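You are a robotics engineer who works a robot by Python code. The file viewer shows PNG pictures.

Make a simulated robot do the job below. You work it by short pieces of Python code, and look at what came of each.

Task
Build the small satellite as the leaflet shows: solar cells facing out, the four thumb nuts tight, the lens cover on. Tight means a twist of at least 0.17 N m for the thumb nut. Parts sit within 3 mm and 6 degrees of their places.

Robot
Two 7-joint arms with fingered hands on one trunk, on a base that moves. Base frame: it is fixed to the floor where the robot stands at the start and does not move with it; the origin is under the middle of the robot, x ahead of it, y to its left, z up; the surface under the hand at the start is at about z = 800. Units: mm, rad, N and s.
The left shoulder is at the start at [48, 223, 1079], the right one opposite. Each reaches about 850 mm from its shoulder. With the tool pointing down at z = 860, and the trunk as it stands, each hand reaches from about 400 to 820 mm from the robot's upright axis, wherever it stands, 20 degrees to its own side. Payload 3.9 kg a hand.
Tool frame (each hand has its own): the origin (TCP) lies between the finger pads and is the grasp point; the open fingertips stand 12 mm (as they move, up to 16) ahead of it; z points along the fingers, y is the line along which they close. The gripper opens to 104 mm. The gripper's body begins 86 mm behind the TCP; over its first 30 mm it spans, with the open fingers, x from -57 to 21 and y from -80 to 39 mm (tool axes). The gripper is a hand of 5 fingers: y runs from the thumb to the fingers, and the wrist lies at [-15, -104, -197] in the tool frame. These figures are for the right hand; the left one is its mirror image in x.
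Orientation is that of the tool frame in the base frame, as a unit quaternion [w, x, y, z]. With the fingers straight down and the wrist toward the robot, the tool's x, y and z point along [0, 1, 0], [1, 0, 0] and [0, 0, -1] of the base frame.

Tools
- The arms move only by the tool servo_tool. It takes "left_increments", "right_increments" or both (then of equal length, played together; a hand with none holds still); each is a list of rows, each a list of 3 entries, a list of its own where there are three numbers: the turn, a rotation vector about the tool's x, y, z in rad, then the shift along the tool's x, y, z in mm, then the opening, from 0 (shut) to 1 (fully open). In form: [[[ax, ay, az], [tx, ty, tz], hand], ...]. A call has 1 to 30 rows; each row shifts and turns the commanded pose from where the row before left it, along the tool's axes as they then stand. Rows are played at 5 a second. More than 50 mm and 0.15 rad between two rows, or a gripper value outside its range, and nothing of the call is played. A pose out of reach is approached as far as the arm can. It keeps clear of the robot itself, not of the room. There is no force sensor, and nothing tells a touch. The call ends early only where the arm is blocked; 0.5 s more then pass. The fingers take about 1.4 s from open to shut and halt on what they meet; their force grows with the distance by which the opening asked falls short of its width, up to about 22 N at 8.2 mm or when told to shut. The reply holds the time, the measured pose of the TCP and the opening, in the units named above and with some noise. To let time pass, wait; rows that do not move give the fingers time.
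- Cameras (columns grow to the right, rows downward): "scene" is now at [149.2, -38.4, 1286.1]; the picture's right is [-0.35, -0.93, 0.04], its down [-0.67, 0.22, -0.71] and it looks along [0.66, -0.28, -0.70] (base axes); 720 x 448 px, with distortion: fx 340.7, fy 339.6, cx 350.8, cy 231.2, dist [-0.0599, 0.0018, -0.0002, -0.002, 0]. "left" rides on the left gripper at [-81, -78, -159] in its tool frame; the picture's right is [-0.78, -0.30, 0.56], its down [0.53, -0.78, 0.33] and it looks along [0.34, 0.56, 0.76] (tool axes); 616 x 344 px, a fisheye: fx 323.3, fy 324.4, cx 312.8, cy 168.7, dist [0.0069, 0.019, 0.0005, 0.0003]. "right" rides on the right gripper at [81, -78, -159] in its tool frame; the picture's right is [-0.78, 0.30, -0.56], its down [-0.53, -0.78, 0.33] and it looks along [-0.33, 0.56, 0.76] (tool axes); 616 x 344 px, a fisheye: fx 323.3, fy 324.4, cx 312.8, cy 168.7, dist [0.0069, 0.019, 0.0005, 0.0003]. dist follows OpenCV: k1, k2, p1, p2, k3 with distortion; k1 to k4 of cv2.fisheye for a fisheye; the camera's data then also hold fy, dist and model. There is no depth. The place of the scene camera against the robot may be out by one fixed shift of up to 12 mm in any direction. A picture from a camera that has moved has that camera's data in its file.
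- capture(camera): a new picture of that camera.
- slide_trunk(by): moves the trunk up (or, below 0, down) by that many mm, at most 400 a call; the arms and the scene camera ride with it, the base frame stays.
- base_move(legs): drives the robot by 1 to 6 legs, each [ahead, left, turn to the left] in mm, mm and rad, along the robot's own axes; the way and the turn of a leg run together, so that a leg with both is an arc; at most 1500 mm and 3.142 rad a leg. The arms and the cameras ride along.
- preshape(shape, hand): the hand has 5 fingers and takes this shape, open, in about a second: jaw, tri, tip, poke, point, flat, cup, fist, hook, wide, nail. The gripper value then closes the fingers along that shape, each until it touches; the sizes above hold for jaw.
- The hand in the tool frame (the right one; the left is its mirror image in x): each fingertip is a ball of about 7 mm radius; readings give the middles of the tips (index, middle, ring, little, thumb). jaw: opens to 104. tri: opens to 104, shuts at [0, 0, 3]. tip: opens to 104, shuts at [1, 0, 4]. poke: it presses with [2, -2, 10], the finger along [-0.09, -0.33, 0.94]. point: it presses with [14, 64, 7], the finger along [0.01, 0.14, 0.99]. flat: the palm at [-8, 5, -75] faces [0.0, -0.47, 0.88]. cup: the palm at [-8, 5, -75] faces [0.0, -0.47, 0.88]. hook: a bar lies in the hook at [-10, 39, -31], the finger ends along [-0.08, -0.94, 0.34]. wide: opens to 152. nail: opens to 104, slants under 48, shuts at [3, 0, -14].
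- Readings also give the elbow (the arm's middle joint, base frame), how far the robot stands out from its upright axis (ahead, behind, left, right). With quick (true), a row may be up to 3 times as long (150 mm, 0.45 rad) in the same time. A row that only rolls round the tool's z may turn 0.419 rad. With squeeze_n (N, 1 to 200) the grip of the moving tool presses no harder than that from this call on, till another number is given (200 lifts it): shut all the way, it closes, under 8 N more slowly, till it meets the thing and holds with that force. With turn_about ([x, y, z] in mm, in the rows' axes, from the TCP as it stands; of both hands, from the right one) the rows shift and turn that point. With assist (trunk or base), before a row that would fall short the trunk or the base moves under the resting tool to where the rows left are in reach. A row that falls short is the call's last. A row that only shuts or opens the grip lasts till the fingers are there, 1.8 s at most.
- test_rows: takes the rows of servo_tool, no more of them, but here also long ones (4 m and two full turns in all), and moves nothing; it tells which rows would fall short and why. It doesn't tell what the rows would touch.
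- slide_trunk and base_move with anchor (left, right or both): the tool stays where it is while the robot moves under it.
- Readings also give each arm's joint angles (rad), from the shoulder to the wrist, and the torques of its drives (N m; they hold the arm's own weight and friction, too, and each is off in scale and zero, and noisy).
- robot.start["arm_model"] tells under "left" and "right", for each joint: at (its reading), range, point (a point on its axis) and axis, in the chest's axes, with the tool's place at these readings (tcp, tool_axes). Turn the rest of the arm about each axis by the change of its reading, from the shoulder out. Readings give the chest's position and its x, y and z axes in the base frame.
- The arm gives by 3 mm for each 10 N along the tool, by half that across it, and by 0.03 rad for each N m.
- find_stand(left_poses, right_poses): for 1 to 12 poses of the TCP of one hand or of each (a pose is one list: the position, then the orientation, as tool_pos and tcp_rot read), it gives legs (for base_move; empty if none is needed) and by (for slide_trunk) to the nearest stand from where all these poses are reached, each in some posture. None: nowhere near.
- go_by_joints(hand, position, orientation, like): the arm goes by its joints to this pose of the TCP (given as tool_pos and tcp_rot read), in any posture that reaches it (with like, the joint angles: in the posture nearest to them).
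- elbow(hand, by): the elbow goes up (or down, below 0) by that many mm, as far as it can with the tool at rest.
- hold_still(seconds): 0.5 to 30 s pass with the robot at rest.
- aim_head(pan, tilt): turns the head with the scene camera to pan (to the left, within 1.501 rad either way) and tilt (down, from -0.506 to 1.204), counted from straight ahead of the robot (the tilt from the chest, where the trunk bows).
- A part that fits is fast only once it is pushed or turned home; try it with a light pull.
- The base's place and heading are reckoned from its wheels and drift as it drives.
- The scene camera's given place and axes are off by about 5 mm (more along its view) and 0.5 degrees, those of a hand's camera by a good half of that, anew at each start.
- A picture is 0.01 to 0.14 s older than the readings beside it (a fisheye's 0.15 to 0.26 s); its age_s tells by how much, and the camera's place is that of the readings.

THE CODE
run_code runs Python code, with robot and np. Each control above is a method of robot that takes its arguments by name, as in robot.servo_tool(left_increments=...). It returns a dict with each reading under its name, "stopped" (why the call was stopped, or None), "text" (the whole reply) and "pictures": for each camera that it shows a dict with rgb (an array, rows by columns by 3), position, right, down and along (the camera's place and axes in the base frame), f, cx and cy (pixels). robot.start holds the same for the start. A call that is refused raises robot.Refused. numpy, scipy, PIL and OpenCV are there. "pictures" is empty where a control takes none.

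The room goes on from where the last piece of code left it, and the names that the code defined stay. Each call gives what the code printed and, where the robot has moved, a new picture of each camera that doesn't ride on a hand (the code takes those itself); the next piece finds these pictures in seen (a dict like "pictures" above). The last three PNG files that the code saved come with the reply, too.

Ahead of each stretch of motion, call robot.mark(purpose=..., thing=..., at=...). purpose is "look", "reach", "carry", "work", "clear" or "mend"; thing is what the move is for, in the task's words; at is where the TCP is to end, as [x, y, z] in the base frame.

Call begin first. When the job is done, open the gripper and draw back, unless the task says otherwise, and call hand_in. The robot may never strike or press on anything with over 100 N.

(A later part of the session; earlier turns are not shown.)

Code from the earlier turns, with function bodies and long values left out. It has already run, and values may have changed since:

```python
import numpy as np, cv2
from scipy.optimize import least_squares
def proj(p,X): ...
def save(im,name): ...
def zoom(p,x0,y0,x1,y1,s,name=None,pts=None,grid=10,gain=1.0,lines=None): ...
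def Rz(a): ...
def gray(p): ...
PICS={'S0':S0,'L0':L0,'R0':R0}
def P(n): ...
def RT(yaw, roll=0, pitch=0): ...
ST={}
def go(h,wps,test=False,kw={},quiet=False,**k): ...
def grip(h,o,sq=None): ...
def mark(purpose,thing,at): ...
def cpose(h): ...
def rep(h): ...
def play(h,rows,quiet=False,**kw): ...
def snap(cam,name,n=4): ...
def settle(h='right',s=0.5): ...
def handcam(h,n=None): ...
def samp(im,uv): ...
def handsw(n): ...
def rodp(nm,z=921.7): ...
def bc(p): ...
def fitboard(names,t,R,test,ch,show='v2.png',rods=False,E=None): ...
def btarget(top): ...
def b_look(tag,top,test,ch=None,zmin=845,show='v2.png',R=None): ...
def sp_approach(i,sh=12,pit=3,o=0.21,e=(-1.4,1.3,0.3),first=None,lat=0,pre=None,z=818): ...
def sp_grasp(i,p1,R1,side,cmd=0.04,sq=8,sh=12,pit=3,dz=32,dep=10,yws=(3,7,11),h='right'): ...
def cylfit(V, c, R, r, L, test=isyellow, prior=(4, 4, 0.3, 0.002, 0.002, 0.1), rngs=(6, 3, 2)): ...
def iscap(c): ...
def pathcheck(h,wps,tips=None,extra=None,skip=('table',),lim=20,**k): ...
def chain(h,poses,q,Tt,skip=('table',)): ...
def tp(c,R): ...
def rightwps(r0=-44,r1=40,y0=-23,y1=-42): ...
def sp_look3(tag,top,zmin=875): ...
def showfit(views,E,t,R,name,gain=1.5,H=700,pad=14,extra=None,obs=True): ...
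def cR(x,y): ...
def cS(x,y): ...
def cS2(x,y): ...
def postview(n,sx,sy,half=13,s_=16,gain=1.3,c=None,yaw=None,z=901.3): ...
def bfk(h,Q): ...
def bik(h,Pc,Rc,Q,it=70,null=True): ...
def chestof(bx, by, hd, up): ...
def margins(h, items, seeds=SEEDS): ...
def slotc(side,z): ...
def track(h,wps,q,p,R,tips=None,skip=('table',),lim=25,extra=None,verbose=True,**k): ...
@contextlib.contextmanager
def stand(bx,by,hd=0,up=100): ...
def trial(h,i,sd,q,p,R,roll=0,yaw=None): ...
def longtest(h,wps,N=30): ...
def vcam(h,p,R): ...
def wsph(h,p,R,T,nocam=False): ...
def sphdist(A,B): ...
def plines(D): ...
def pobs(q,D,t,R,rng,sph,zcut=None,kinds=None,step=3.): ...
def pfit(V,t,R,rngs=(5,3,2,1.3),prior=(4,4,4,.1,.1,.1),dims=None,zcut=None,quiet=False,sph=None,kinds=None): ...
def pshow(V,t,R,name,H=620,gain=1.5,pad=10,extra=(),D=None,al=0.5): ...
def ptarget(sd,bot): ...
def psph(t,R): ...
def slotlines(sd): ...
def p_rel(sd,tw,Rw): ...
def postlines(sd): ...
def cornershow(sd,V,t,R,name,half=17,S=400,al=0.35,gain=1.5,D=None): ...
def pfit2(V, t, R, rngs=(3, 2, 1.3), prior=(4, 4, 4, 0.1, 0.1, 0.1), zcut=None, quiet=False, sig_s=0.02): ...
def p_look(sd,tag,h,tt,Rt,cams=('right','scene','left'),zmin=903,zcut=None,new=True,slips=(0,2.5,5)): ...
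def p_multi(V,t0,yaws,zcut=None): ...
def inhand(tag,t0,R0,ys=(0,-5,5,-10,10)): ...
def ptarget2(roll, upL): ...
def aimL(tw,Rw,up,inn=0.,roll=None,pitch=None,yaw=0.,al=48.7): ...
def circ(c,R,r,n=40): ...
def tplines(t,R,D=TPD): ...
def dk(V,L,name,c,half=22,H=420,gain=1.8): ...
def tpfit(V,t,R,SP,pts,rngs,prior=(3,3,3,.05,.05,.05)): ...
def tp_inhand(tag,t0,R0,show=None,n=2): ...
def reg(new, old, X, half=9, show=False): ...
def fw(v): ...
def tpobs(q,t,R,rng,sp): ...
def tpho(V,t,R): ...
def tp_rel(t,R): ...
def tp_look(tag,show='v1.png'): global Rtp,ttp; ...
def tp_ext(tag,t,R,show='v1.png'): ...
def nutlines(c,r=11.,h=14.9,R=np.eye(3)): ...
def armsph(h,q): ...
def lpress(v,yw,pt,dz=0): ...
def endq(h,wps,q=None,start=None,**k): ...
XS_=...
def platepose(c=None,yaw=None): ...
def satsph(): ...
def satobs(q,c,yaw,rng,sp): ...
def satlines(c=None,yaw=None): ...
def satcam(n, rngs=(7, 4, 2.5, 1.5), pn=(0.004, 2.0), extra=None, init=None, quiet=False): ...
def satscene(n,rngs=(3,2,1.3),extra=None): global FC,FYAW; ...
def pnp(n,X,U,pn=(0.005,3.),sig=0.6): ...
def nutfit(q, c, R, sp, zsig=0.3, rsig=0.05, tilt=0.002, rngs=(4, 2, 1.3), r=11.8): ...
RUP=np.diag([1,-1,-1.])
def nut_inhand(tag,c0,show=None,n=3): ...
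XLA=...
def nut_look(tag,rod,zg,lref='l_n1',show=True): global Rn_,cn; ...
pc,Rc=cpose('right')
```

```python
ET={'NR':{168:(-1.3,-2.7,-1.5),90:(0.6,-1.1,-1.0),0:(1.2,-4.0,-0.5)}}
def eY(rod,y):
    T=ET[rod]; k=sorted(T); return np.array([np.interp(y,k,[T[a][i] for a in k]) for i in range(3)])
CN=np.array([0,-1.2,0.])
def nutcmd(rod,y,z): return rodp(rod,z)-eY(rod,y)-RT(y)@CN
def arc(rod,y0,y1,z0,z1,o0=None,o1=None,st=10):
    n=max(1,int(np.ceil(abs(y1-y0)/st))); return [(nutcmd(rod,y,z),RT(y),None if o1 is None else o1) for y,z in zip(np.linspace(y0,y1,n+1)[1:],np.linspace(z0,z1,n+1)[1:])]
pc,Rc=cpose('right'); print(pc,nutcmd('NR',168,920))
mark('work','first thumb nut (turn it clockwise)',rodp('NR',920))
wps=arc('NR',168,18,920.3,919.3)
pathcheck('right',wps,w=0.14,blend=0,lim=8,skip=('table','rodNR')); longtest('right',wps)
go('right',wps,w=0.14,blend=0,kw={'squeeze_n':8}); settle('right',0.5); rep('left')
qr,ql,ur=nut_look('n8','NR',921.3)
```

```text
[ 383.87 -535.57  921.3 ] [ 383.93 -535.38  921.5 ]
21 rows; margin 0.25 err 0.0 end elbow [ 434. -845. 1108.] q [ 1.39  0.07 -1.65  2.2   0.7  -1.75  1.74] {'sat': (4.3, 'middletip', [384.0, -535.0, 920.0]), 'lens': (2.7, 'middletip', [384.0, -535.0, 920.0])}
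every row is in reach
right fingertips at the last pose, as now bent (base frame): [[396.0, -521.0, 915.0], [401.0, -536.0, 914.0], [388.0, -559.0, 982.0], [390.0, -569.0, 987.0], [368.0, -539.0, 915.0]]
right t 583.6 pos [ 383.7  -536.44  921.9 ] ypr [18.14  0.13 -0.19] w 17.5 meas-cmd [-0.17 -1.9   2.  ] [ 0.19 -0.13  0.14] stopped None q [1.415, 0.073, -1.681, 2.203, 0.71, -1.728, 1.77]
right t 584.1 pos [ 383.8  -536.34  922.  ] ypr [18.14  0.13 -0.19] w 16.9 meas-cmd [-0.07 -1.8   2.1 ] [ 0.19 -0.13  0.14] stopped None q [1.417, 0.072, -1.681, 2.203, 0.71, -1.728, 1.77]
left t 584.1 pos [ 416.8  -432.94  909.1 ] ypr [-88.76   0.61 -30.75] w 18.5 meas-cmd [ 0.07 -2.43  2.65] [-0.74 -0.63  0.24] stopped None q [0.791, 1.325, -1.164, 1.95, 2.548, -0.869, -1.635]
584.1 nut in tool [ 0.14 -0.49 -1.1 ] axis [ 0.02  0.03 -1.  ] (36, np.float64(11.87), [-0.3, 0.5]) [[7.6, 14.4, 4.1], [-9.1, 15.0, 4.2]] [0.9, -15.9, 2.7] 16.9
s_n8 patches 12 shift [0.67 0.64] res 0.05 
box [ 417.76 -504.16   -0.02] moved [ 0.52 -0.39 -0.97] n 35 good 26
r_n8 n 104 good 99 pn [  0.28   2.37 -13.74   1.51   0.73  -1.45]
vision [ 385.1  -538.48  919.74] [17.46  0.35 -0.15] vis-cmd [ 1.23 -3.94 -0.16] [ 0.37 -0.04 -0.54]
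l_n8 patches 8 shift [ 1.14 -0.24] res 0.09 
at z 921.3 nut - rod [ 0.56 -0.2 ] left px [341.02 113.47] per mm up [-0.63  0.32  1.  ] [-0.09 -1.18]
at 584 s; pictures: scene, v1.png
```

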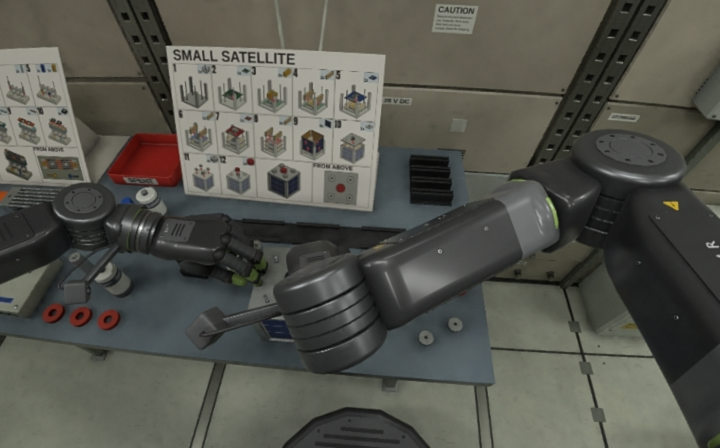

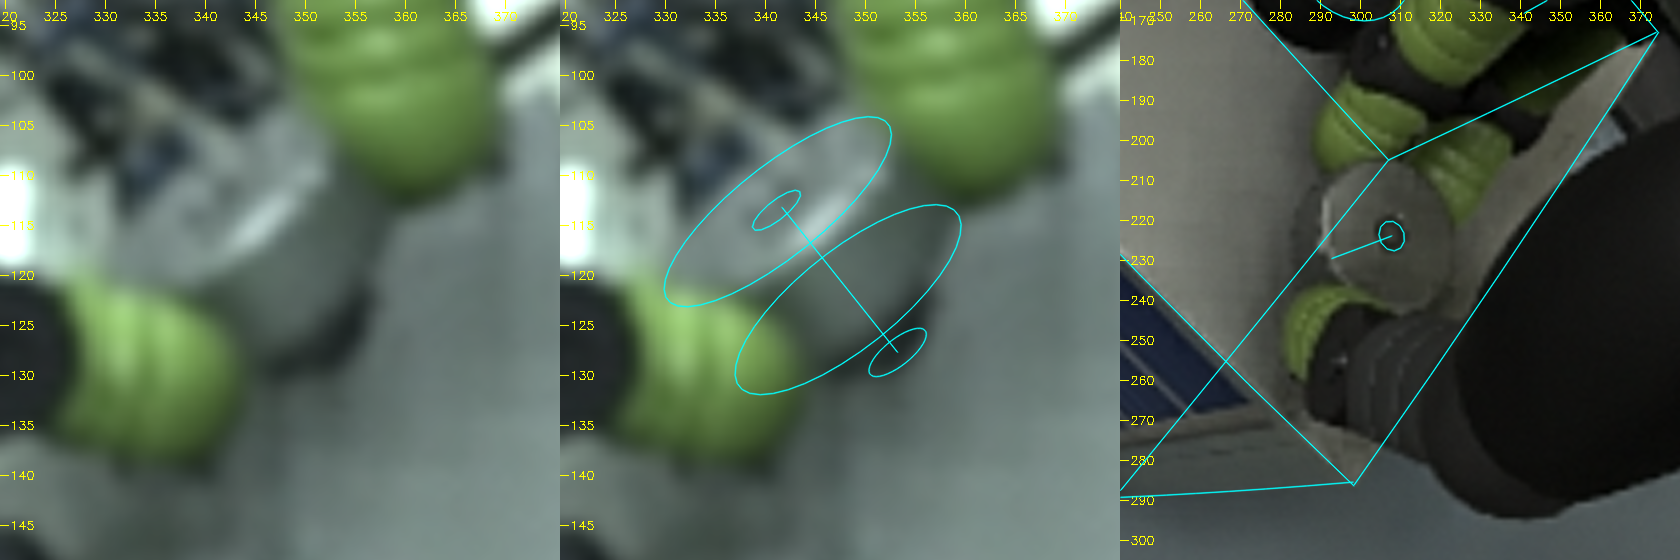

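```python
FC=np.array([417.24,-503.78]); FYAW=0.94
_satscene=satscene
def satscene(n,rngs=(3,2,1.3),extra=None):
    global FC,FYAW
    reg(n,'s_t0',XS_,7); q=P(n); x=np.r_[FC,FYAW]; x0=x.copy(); sp=handsw(n) if extra is None else np.vstack([handsw(n),extra])
    for rng in rngs:
        O=satobs(q,x[:2],x[2],rng,sp)
        if len(O)<80: print('box mostly hidden',len(O)); return
        M,U,N,w=[np.array(z) for z in zip(*O)]
        s=least_squares(lambda x:np.r_[((proj(q,M@Rz(x[2]).T+[x[0],x[1],0])-U)*N).sum(1)*w/0.3,(x-x0)/[3,3,2]],x,loss='cauchy',f_scale=1.3); x=s.x
    print('box',x,'moved',x-x0,'n',len(M),'good',int((np.abs(s.fun)<1).sum())); FC=x[:2].copy(); FYAW=float(x[2])
def back(rod,y0,y1,z,o=0.31):
    grip('right',o); go('right',arc(rod,y0,y1,z,z),w=0.148,blend=0)
back('NR',18,168,919.5)
snap('right','r_n9'); snap('left','l_n9'); reg('l_n9','l_n1',XLA,9)
grip('right',0.1,10); snap('right','r_n10')
go('right',arc('NR',168,18,919.5,918.6),w=0.14,blend=0); settle('right',0.5)
qr,ql,ur=nut_look('n11','NR',920.3)
def lcrop(n,rod,z=915,s=10,h=26,gain=1.7):
    q=P(n); u=proj(q,rodp(rod,z)); return zoom(q,u[0]-h,u[1]-h,u[0]+h,u[1]+h,s,gain=gain,grid=5)[:int(2*h*s)-1,:int(2*h*s)-1]
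def rcrop(n,gain=None):
    im=PICS[n]['rgb']; g=gain or 150/np.median(im[212:238,297:318]); return zoom(im,274,192,339,257,8,gain=g,grid=0)[:519,:519]
save(np.vstack([np.hstack([lcrop(n,'NR') for n in('l_n7','l_n9','l_n11')]),np.hstack([rcrop(n) for n in('r_n7','r_n10','r_n11')])]),'v2.png')
```

```text
right t 586.2 pos [ 384.6  -537.14  918.5 ] ypr [18.14  0.07 -0.09] w 31.6 meas-cmd [ 0.73 -2.6  -1.4 ] [ 0.09 -0.07  0.14] stopped None q [1.414, 0.073, -1.686, 2.197, 0.707, -1.723, 1.768]
[[7.7, 22.6, 4.3], [-7.9, 22.6, 3.9], [-25.0, -7.3, -56.1], [-35.7, -7.7, -61.8], [0.5, -24.3, 2.9]]
right t 590.5 pos [ 384.   -536.74  920.8 ] ypr [168.15  -0.06  -0.25] w 31.0 meas-cmd [ 0.07 -1.36 -0.2 ] [0.11 0.23 0.15] stopped None q [1.477, 0.051, -1.627, 1.506, 2.098, -1.449, -1.532]
l_n9 patches 8 shift [ 0.99 -0.38] res 0.09 
right t 591.8 pos [ 384.4  -536.94  920.6 ] ypr [167.91  -0.05  -0.25] w 17.0 meas-cmd [ 0.47 -1.56 -0.4 ] [ 0.11  0.23 -0.09] stopped None q [1.477, 0.052, -1.627, 1.508, 2.096, -1.447, -1.531]
[[9.7, 14.3, 3.5], [-7.5, 16.0, 3.6], [-24.8, -7.2, -61.6], [-36.3, -7.6, -66.9], [-0.3, -16.8, 3.3]]
right t 596.5 pos [ 384.7  -536.94  920.  ] ypr [17.98 -0.21 -0.29] w 15.3 meas-cmd [ 0.84 -2.4   0.8 ] [-0.11 -0.35 -0.02] stopped None q [1.464, 0.061, -1.726, 2.196, 0.731, -1.695, 1.815]
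right t 597.0 pos [ 384.7  -537.04  920.  ] ypr [17.98 -0.21 -0.29] w 15.3 meas-cmd [ 0.84 -2.5   0.8 ] [-0.11 -0.35 -0.02] stopped None q [1.464, 0.059, -1.726, 2.196, 0.731, -1.695, 1.815]
597.0 nut in tool [-1.82  1.23 -1.1 ] axis [ 0.03  0.   -1.  ] (38, np.float64(12.02), [-0.1, -2.2]) [[10.0, 13.1, 3.7], [-9.3, 13.2, 3.1]] [0.0, -13.5, 2.1] 15.3
s_n11 patches 12 shift [0.9  0.87] res 0.08 
box mostly hidden 37
r_n11 n 104 good 92 pn [-0.14  0.48 -1.46  0.91 -0.44 -2.56]
vision [ 384.59 -538.    916.26] [17.88 -0.2  -0.32] vis-cmd [ 0.73 -3.46 -2.94] [-0.09 -0.37 -0.12]
l_n11 patches 8 shift [ 0.59 -0.75] res 0.13 
at z 920.3 nut - rod [ 0.59 -0.04] left px [340.91 113.99] per mm up [-0.66  0.33  1.  ] [-0.07 -1.18]
at 597 s; pictures: scene, v1.png, v2.png
```

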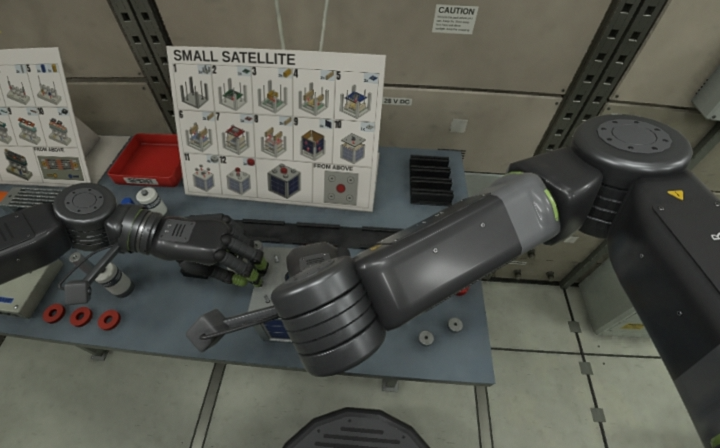

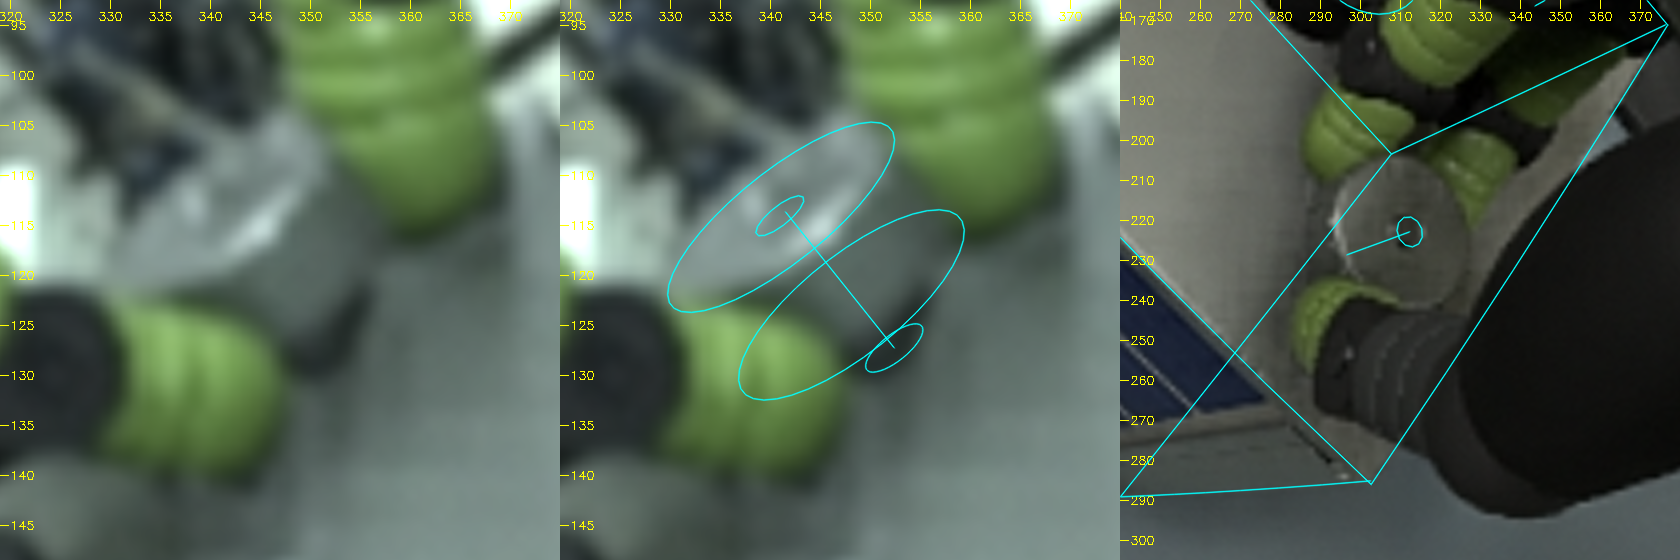

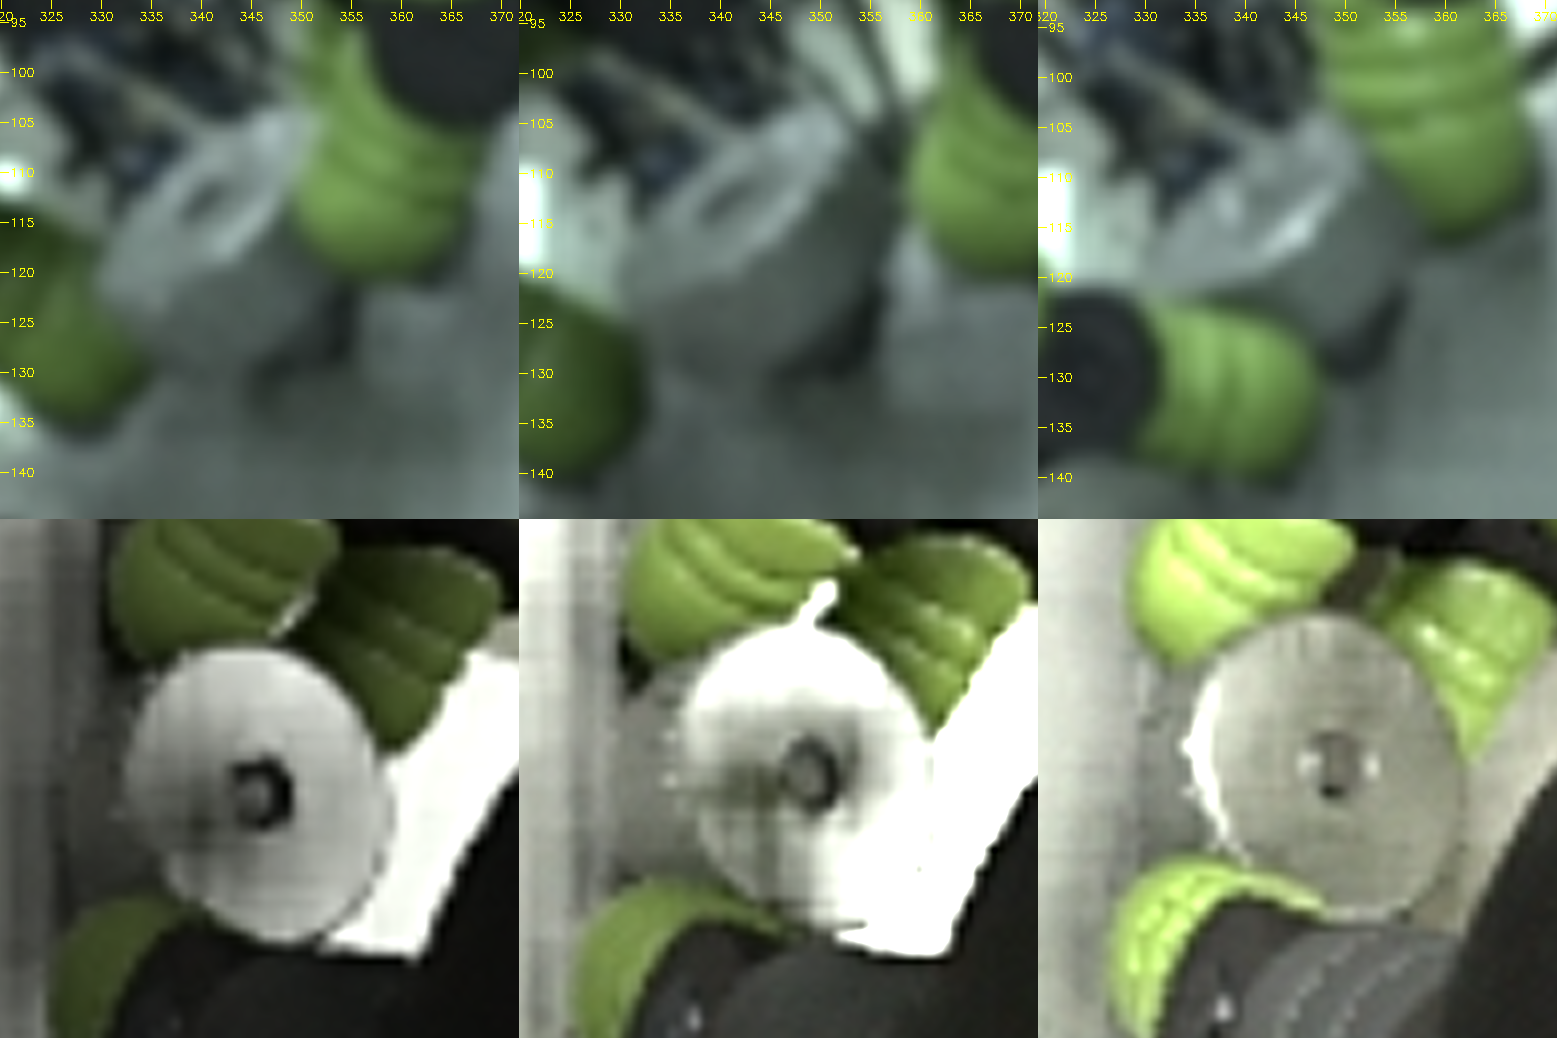

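```python
def nuttop(n,c0=None,N=120):
    q=dict(handcam('right'),rgb=PICS[n]['rgb'],name='x'); c,R=nutfit2(q,np.array([-0.5,-0.5,-1.1]) if c0 is None else c0)
    a=np.linspace(-13.5,13.5,N); X,Y=np.meshgrid(a,a); uv=proj(q,np.stack([X,Y,0*X],-1)@R.T+c); g=samp(gray(q),uv); r=np.hypot(X,Y)
    return g,r,c
def nutfit2(q,c0):
    # rim only, either polarity
    im=q['rgb'].astype(np.float32); an=np.linspace(0,6.2832,60,endpoint=False); D=np.c_[np.cos(an),np.sin(an),0*an]; best=None
    gm=np.sqrt(sum(cv2.Sobel(im[...,k],cv2.CV_32F,1,0)**2+cv2.Sobel(im[...,k],cv2.CV_32F,0,1)**2 for k in range(3))); gm=np.sqrt(gm)
    x=np.array(c0,float)
    for st,n in((0.7,5),(0.2,4)):
        G=[x+[i*st,j*st,0] for i in range(-n,n+1) for j in range(-n,n+1)]; sc=[samp(gm,proj(q,g+11.6*D)[None]).mean() for g in G]; x=G[int(np.argmax(sc))]
    return x,RUP
def hp(g,r):
    m=((r>4)&(r<10)).astype(np.float32); l=np.log(g+5).astype(np.float32); b=cv2.GaussianBlur(l*m,(0,0),5)/(cv2.GaussianBlur(m,(0,0),5)+1e-6); return (l-b)*m,m
ns=['r_n2','r_n4','r_n7','r_n8','r_n10','r_n11']; T=[nuttop(n) for n in ns]; print([t[2] for t in T])
save(np.vstack([np.hstack([cv2.resize(g*170/np.median(g[r<10]),(300,300)) for g,r,c in T]),np.hstack([cv2.resize(128+hp(g,r)[0]*2500,(300,300)) for g,r,c in T])]),'v1.png')
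def rotcorr(A,B):
    a,m=hp(*A[:2]); b,_=hp(*B[:2]); a=np.clip(a,-.04,.04); b=np.clip(b,-.04,.04); out=[]
    for an in np.arange(-180,180,2):
        w=cv2.warpAffine(a,cv2.getRotationMatrix2D((59.5,59.5),float(an),1),(120,120)); out.append((w*b).sum()/np.sqrt((w*w).sum()*(b*b).sum()))
    out=np.array(out); pk=[i for i in range(180) if out[i]>=out[i-1] and out[i]>=out[(i+1)%180]]; pk.sort(key=lambda i:-out[i]); return [(int(-180+2*i),round(float(out[i]),2)) for i in pk[:4]]
for i in range(5): print(ns[i],ns[i+1],rotcorr(T[i],T[i+1]))
```

```text
[array([-1.4, -0.1, -1.1]), array([-0.5, -1.2, -1.1]), array([-0.5, -1.7, -1.1]), array([ 0.6, -0.9, -1.1]), array([-2.6,  0.9, -1.1]), array([-1.2,  0.9, -1.1])]
r_n2 r_n4 [(120, 0.05), (20, 0.01), (98, 0.01), (136, -0.0)]
r_n4 r_n7 [(2, 0.55), (96, 0.28), (166, 0.21), (78, 0.18)]
r_n7 r_n8 [(-68, 0.18), (162, 0.17), (132, 0.14), (98, 0.13)]
r_n8 r_n10 [(76, 0.18), (-180, 0.15), (52, 0.15), (124, 0.1)]
r_n10 r_n11 [(-150, 0.19), (160, 0.18), (-76, 0.15), (-42, 0.15)]
at 597 s; pictures: v1.png
```

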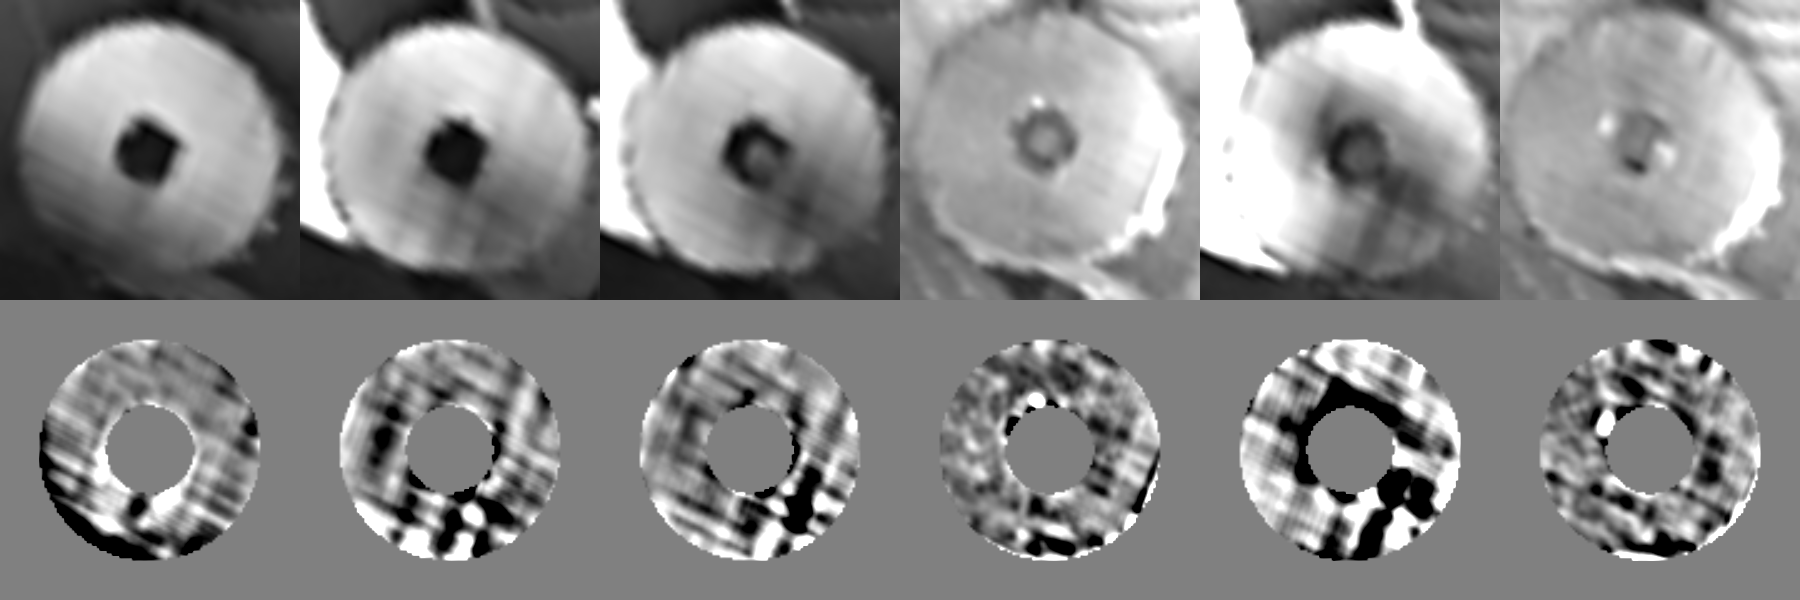

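```python
ET['NR']={168:(-1.0,-2.4,-2.7),90:(0.7,-1.3,-2.5),0:(1.2,-4.0,-3.2)}
CN=np.array([0,-0.6,0.])
def tipsrep(): f=np.array(ST['right_fingertips']); print('tips',f[0],f[1],f[4],'w',ST['right_grip_width'],'twist lag %.1f deg'%np.degrees(np.arctan2((f[0,0]+f[1,0])/2-f[4,0],(f[0,1]+f[1,1])/2-f[4,1])),'torques',ST['right_joint torques'])
def stroke(rod,tag,y0,y1,z0,z1,sq,ylast,w=0.14,lref='l_n1'):
    play('right',[[[0,0,0],[0,0,0],0.31]],quiet=True); go('right',arc(rod,ylast,y0,z0,z0),w=0.148,blend=0)
    snap('right','r_'+tag+'a'); snap('left','l_'+tag+'a'); reg('l_'+tag+'a',lref,XLA,9)
    play('right',[[[0,0,0],[0,0,0],0.1 if sq<15 else 0.05]],quiet=True,squeeze_n=sq); tipsrep(); snap('right','r_'+tag+'b')
    go('right',arc(rod,y0,y1,z0,z1),w=w,blend=0); tipsrep()
    snap('right','r_'+tag+'c'); snap('left','l_'+tag+'c'); reg('l_'+tag+'c',lref,XLA,9)
stroke('NR','n12',168,18,919.8,919.3,10,18)
save(np.vstack([np.hstack([lcrop(n,'NR') for n in('l_n9','l_n12a','l_n12c')]),np.hstack([rcrop(n,g) for n,g in(('r_n12a',1.1),('r_n12b',1.1),('r_n12c',None))])]),'v2.png')
```

```text
right t 602.9 pos [ 384.2  -537.64  920.6 ] ypr [168.4   -0.32  -0.03] w 31.2 meas-cmd [-0.02 -1.83 -1.9 ] [ 0.32 -0.03  0.4 ] stopped None q [1.504, 0.049, -1.649, 1.51, 2.126, -1.433, -1.546]
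l_n12a patches 7 shift [ 0.49 -0.32] res 0.08 
tips [ 8.2 13.5  4.1] [-9.7 16.1  4. ] [ -0.4 -16.9   2.7] w 16.7 twist lag -0.6 deg torques [15.6, -1.81, 7.42, 1.2, 0.85, 0.02, 0.13]
right t 609.1 pos [ 383.5  -536.94  921.7 ] ypr [17.82 -0.28 -0.2 ] w 16.4 meas-cmd [ 0.23 -2.26 -0.66] [-0.2  -0.28 -0.18] stopped None q [1.524, 0.051, -1.754, 2.199, 0.771, -1.658, 1.861]
tips [ 8.1 15.8  3.2] [-9.7 16.1  4. ] [  1.6 -15.9   2.9] w 16.4 twist lag -4.3 deg torques [12.69, -1.16, 5.6, 2.28, 0.03, -0.62, 0.02]
l_n12c patches 8 shift [ 0.81 -0.87] res 0.14
at 609 s; pictures: scene, v2.png
```

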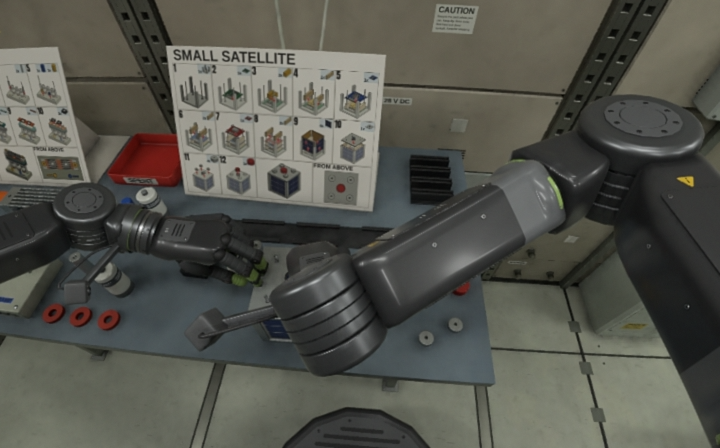

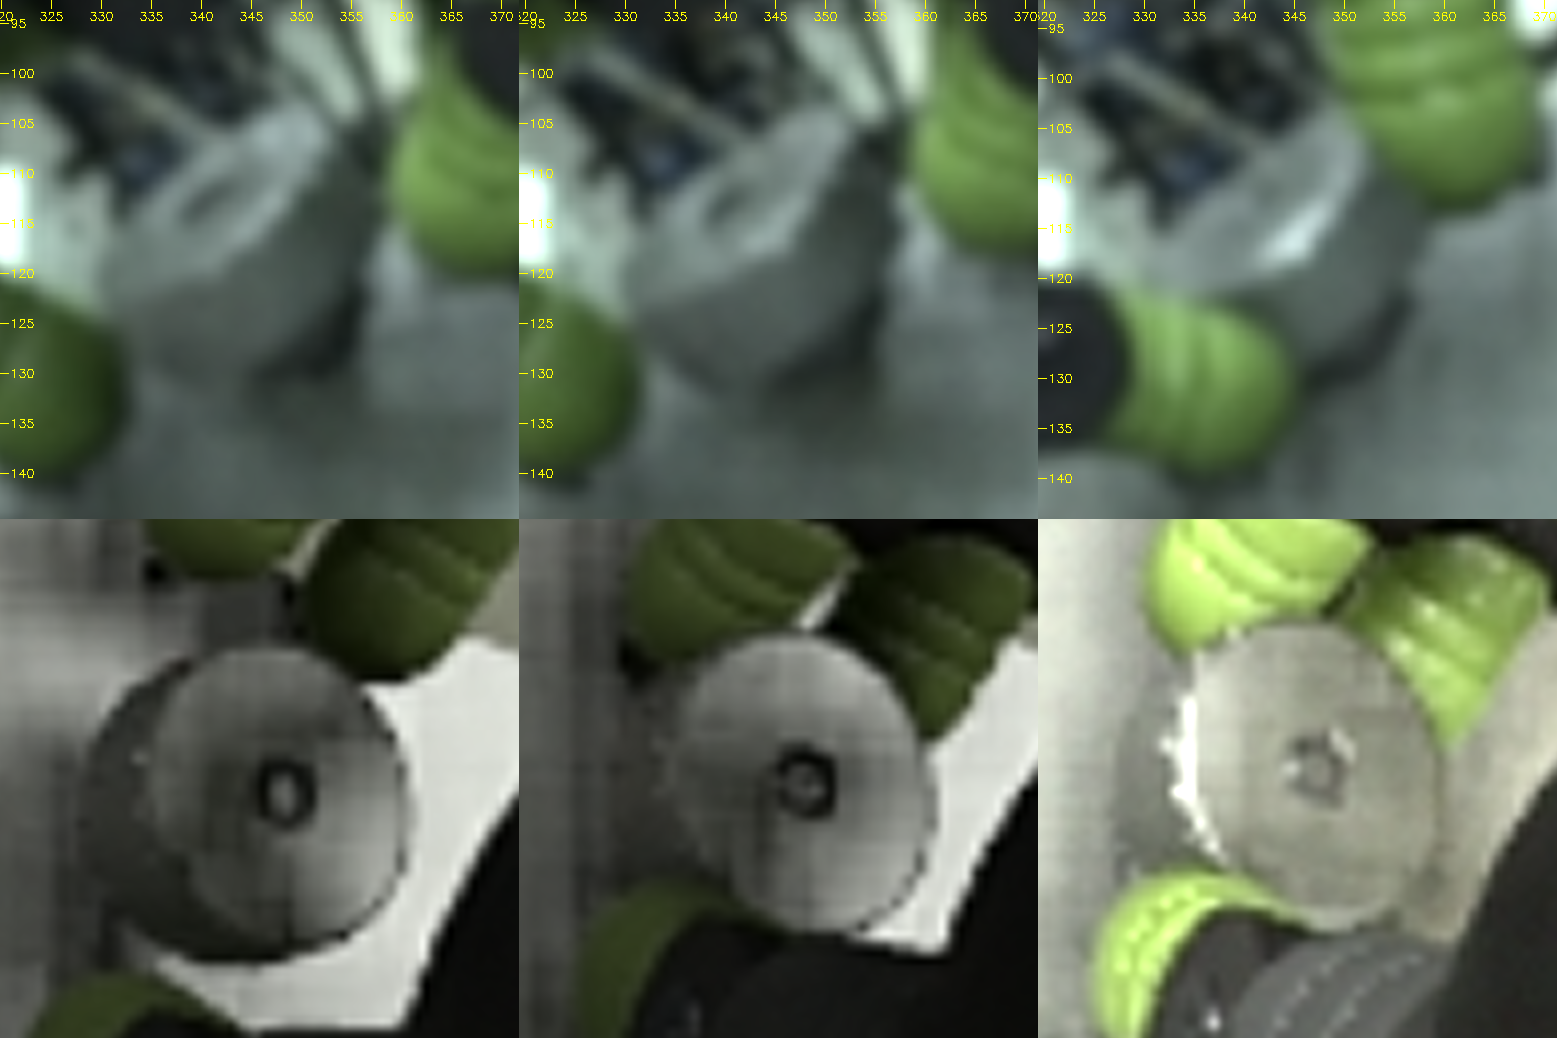

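```python
def nutprof(n,rod,lat=(-5,5),zr=(898,930)):
    q=P(n); c=rodp(rod,0); v=q['position']-c; v[2]=0; v/=np.linalg.norm(v); s=np.array([-v[1],v[0],0]); Z=np.arange(zr[0],zr[1],0.1); Ls=np.arange(lat[0],lat[1]+.01,0.5)
    X=c+Z[:,None,None]*np.array([0,0,1.])+Ls[None,:,None]*s; return Z,samp(gray(q),proj(q,X))
def sideview(n,rod,gain=1.8,s=14):
    q=P(n); c=rodp(rod,0); v=q['position']-c; v[2]=0; v/=np.linalg.norm(v); sd=np.array([-v[1],v[0],0]); Z=np.arange(932,896,-1/s); Ls=np.arange(-18,18,1/s)
    im=np.clip(samp(q['rgb'].astype(np.float32),proj(q,c+Z[:,None,None]*np.array([0,0,1.])+Ls[None,:,None]*sd))*gain,0,255).astype(np.uint8).copy()
    for z in range(900,931,5): y=int((932-z)*s); cv2.line(im,(0,y),(25,y),(255,255,0),1); cv2.putText(im,str(z),(28,y+4),0,0.4,(255,255,0),1)
    return im
ns=['l_n1','l_n7','l_n9','l_n12a','l_n8','l_n11','l_n12c']
ims=[sideview(n,'NR',gain=1.3 if n=='l_n1' else 1.8,s=12) for n in ns]; save(np.vstack([np.hstack(ims[:4]),np.hstack([0*ims[0]]+ims[4:])]),'v1.png')
for n in ns[1:]:
    Z,G=nutprof(n,'NR',(-6,-1)); g=G.mean(1); d=np.gradient(cv2.GaussianBlur(g[:,None].astype(np.float32),(0,0),3)[:,0]); m=(Z>922)&(Z<928); w=np.clip(-d*m-0.5*(-d*m).max(),0,None); m2=(Z>903)&(Z<911); w2=np.clip(d*m2-0.5*(d*m2).max(),0,None)
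    print(n,'far top edge %.2f'%((w*Z).sum()/w.sum()),'near lower edge %.2f'%((w2*Z).sum()/w2.sum()))
q=P('l_n9'); v=q['position']-rodp('NR',921); print('elev',np.degrees(np.arctan2(v[2],np.hypot(*v[:2]))),11.7*v[2]/np.hypot(*v[:2]))
```

```text
l_n7 far top edge 925.98 near lower edge 908.15
l_n9 far top edge 925.63 near lower edge 907.77
l_n12a far top edge 925.38 near lower edge 907.42
l_n8 far top edge 925.73 near lower edge 908.00
l_n11 far top edge 925.07 near lower edge 907.39
l_n12c far top edge 924.60 near lower edge 906.94
elev 18.557460317252847 3.9278168449730972
at 609 s; pictures: v1.png
```

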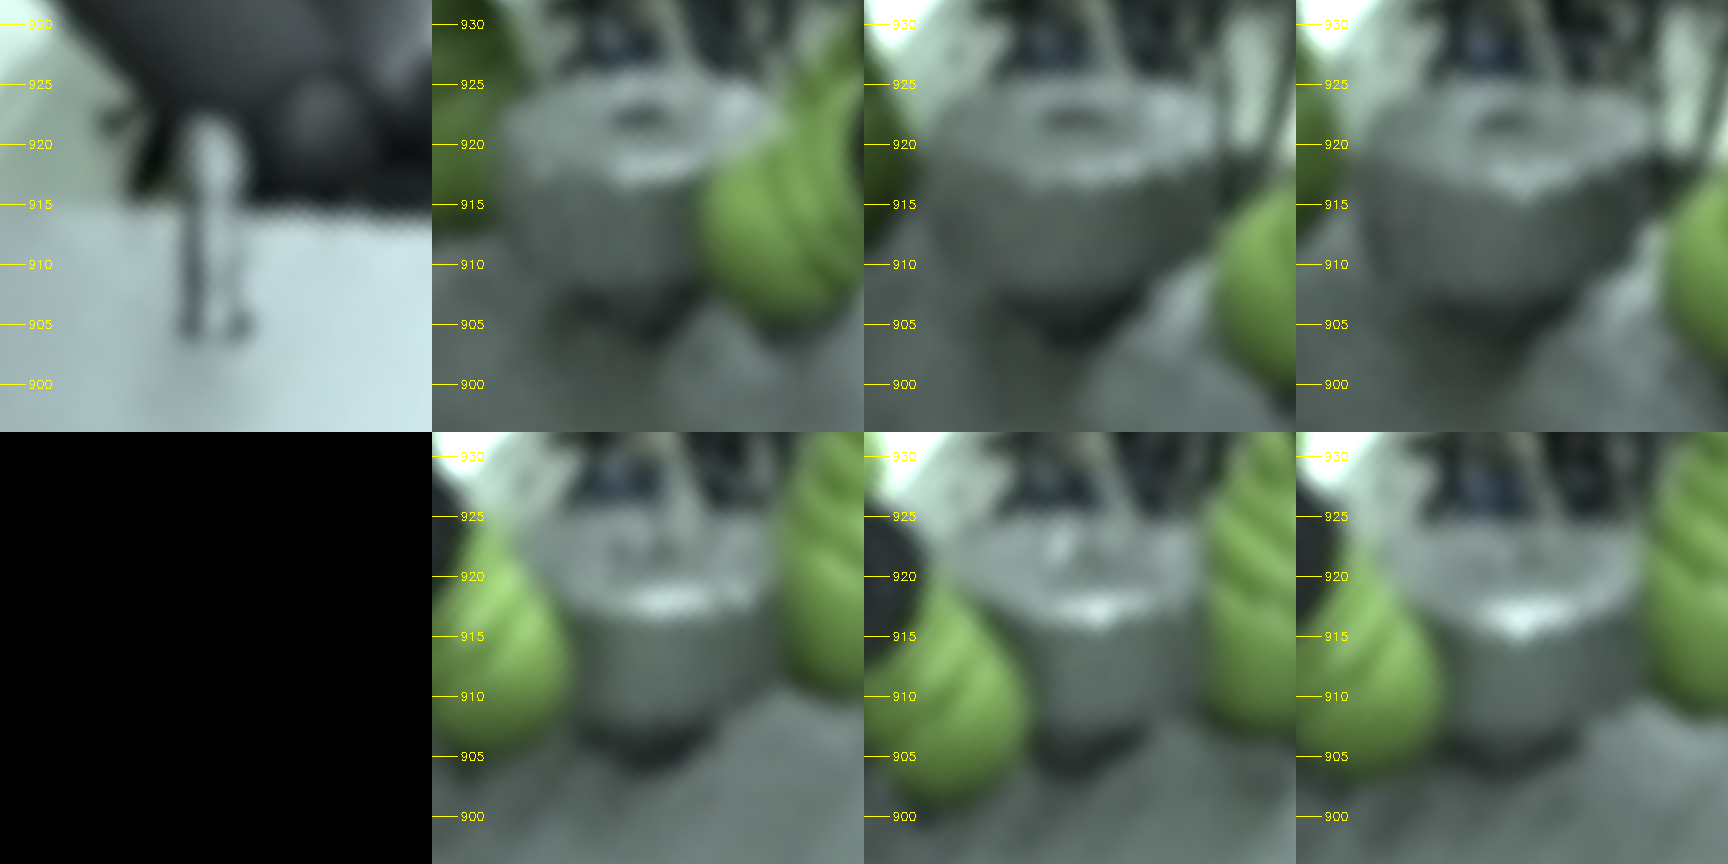

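```python
def nuth(n,rod):
    q=P(n); v=q['position']-rodp(rod,921); k=11.7*v[2]/np.hypot(*v[:2])
    Z,G=nutprof(n,rod,(-6,-1)); g=G.mean(1); d=np.gradient(cv2.GaussianBlur(g[:,None].astype(np.float32),(0,0),3)[:,0]); m=(Z>918+k)&(Z<924+k); w=np.clip(-d*m-0.5*(-d*m).max(),0,None); m2=(Z>907-k)&(Z<915-k); w2=np.clip(d*m2-0.5*(d*m2).max(),0,None)
    print(n,'top %.2f'%((w*Z).sum()/w.sum()-k),'head bottom %.2f'%((w2*Z).sum()/w2.sum()+k))
print(ST["right joints allow a turn about the tool's z of"])
stroke('NR','n13',176,8,919.6,919.2,10,18)
for n in('l_n12a','l_n12c','l_n13a','l_n13c'): nuth(n,'NR')
save(np.vstack([np.hstack([cv2.resize(sideview(n,'NR'),(519,519)) for n in('l_n12c','l_n13a','l_n13c')]),np.hstack([rcrop(n,g) for n,g in(('r_n13a',1.1),('r_n13b',1.1),('r_n13c',None))])]),'v2.png')
```

```text
[1.222, -1.222]
right t 615.2 pos [ 383.4  -539.14  920.7 ] ypr [176.44  -0.16  -0.17] w 31.5 meas-cmd [-0.8  -3.25 -1.6 ] [0.17 0.16 0.44] stopped None q [1.529, 0.003, -1.677, 1.468, 2.154, -1.497, -1.669]
l_n13a patches 7 shift [ 1.33 -0.63] res 0.12 
tips [ 7.8 14.2  2.7] [-9.3 14.9  3.1] [ -0.4 -17.4   2.6] w 17.6 twist lag -0.6 deg torques [15.03, -2.49, 7.78, 1.44, 1.3, 0.09, 0.08]
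right t 621.5 pos [ 384.1  -536.84  921.9 ] ypr [ 8.12  0.21 -0.42] w 16.0 meas-cmd [ 0.86 -2.35 -0.44] [ 0.27 -0.39  0.12] stopped None q [1.56, -0.019, -1.772, 2.162, 0.841, -1.738, 2.053]
tips [ 8.4 14.3  4.3] [-8.1 17.3  4.1] [  0.6 -15.5   3. ] w 16.0 twist lag -0.8 deg torques [12.39, -0.83, 6.55, 0.75, -0.34, -0.73, 0.04]
l_n13c patches 8 shift [ 0.9  -0.77] res 0.14 
l_n12a top 921.45 head bottom 911.35
l_n12c top 920.68 head bottom 910.86
l_n13a top 921.05 head bottom 911.00
l_n13c top 920.31 head bottom 910.44
at 621 s; pictures: scene, v2.png
```

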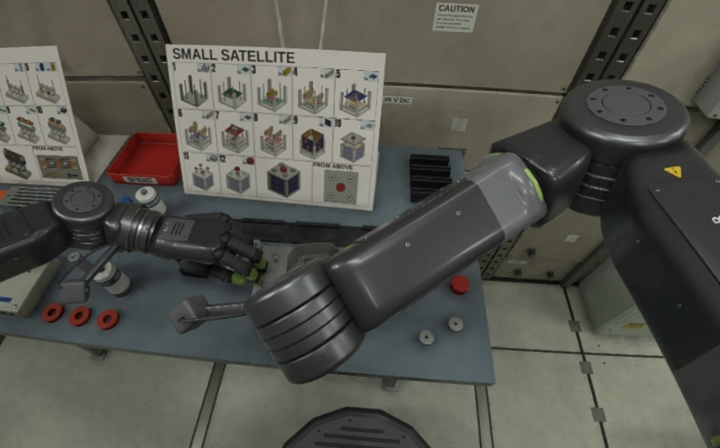

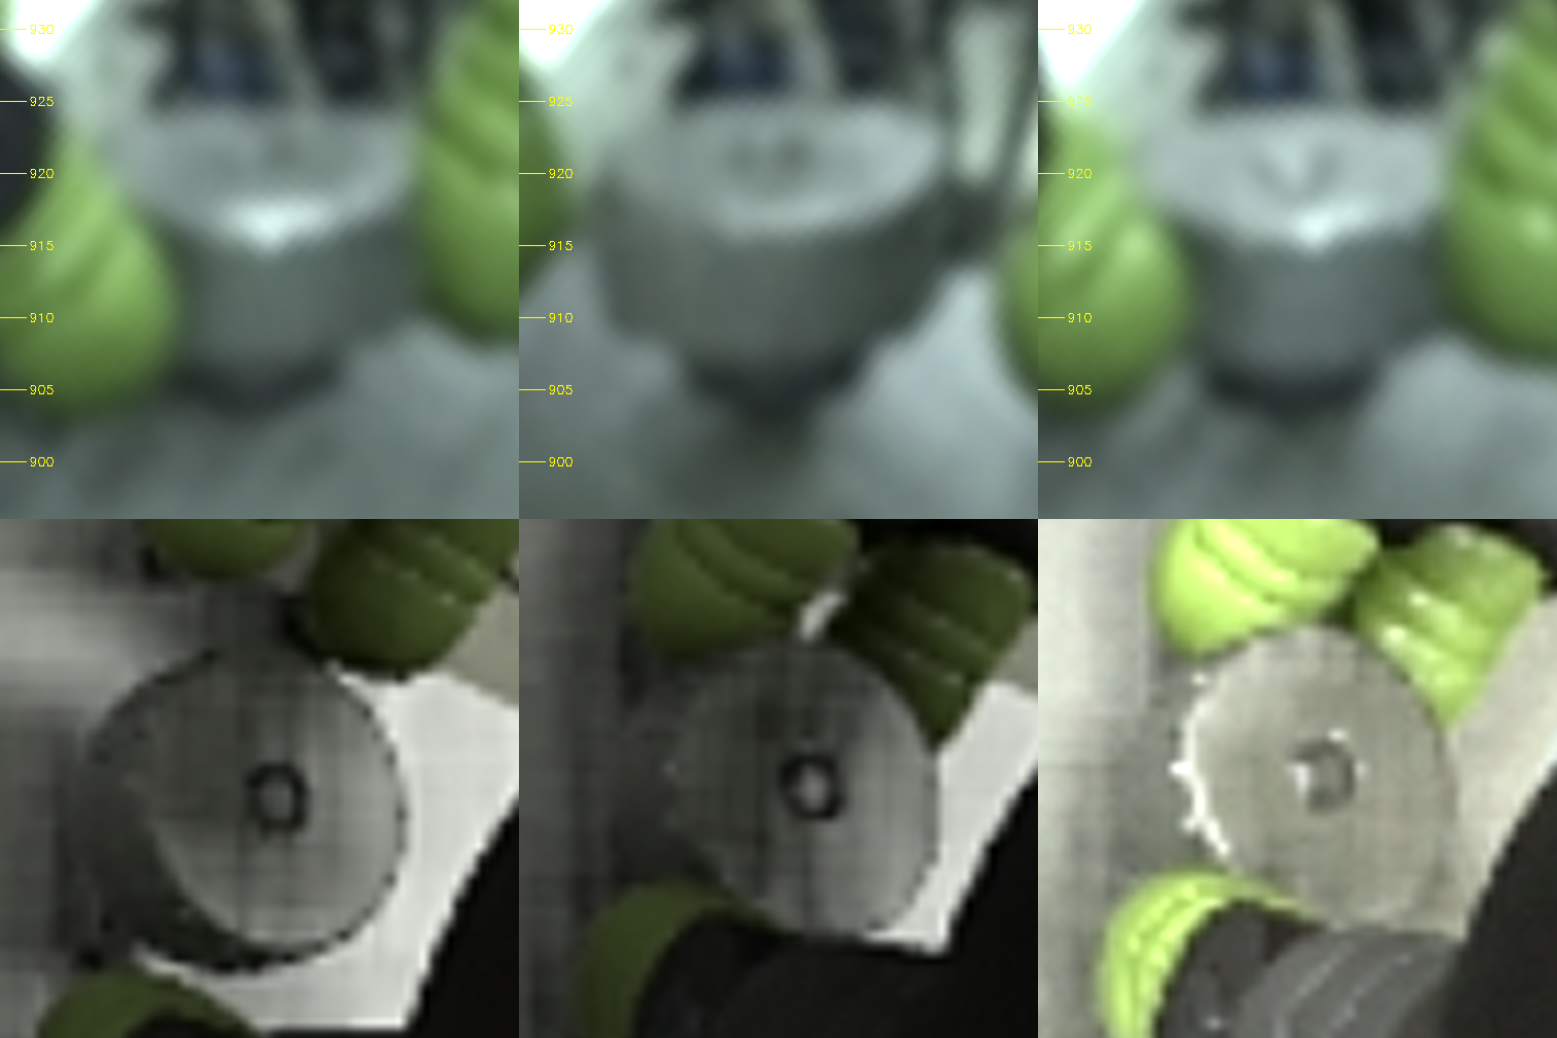

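```python
def lag():
    f=np.array(ST['right_fingertips']); return np.degrees(np.arctan2((f[0,0]+f[1,0])/2-f[4,0],(f[0,1]+f[1,1])/2-f[4,1]))
play('right',[[[0,0,0],[0,0,0],0.31]],quiet=True); go('right',arc('NR',8,172,919.2,919.2),w=0.148,blend=0)
snap('left','l_n14a'); reg('l_n14a','l_n1',XLA,9); nuth('l_n14a','NR')
play('right',[[[0,0,0],[0,0,0],0.1]],quiet=True,squeeze_n=14); tipsrep(); snap('right','r_n14b'); done=['r_n14b']
for i,(y0,y1) in enumerate(((172,118),(118,64),(64,10))):
    go('right',arc('NR',y0,y1,919.2,919.2),w=0.14,blend=0); tipsrep(); n='n14'+'cde'[i]
    snap('right','r_'+n); snap('left','l_'+n); reg('l_'+n,'l_n1',XLA,9); nuth('l_'+n,'NR'); done.append('r_'+n); ylast=y1
    if lag()>7: break
save(np.hstack([cv2.resize(rcrop(n),(450,450)) for n in done]),'v2.png')
```

```text
right t 627.7 pos [ 384.3  -538.04  920.6 ] ypr [172.3    0.01  -0.16] w 33.6 meas-cmd [ 0.09 -2.19 -1.3 ] [0.01 0.16 0.3 ] stopped None q [1.555, 0.023, -1.719, 1.487, 2.187, -1.424, -1.634]
l_n14a patches 7 shift [ 0.3 -2.1] res 0.20 
l_n14a top 920.24 head bottom 910.23
tips [ 9.  14.7  3.1] [-9.1 14.6  2.2] [ -0.2 -16.8   2.4] w 20.4 twist lag 0.3 deg torques [15.07, -1.63, 7.21, 1.95, 1.47, -0.19, 0.16]
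right t 631.3 pos [ 384.1  -537.34  919.4 ] ypr [118.49   0.11  -0.03] w 19.6 meas-cmd [ 0.67 -1.23 -2.37] [-0.03  0.11  0.49] stopped None q [1.669, 0.269, -1.855, 1.871, 1.958, -0.745, -0.691]
tips [ 9.1 14.4  2.6] [-8.8 14.7  3.1] [ -0.2 -16.8   2.4] w 19.6 twist lag 0.6 deg torques [14.76, -1.84, 6.98, 1.07, 0.68, 0.49, 0.24]
l_n14c patches 7 shift [ 0.85 -2.04] res 0.11 
l_n14c top 923.50 head bottom 913.70
right t 633.4 pos [ 383.   -538.24  919.6 ] ypr [64.24 -0.06 -0.25] w 20.0 meas-cmd [-0.22 -2.53 -2.3 ] [ 0.2  -0.16  0.24] stopped None q [1.761, 0.253, -1.941, 2.204, 0.862, -0.846, 1.157]
tips [ 9.  14.4  3.3] [-9.2 16.1  2.9] [  1.7 -14.1   1.9] w 20.0 twist lag -3.5 deg torques [13.69, -1.18, 8.54, 0.5, -0.72, 0.68, 0.19]
l_n14d patches 8 shift [ 0.73 -1.15] res 0.11 
l_n14d top 922.27 head bottom 908.65
right t 635.6 pos [ 382.7  -536.54  921.7 ] ypr [10.39  0.15 -0.18] w 12.9 meas-cmd [-0.55 -2.01 -0.62] [ 0.18 -0.15  0.39] stopped None q [1.621, -0.017, -1.819, 2.171, 0.864, -1.658, 2.063]
tips [ 8.9 13.2  4. ] [-8.3 11.9  3.3] [ -0.2 -11.9   2.2] w 12.9 twist lag 1.2 deg torques [12.88, -1.2, 5.94, 0.96, -0.63, -0.37, 0.08]
l_n14e patches 8 shift [-0.7 -0.3] res 0.18 
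l_n14e top 920.84 head bottom 910.90
at 636 s; pictures: scene, v2.png
```

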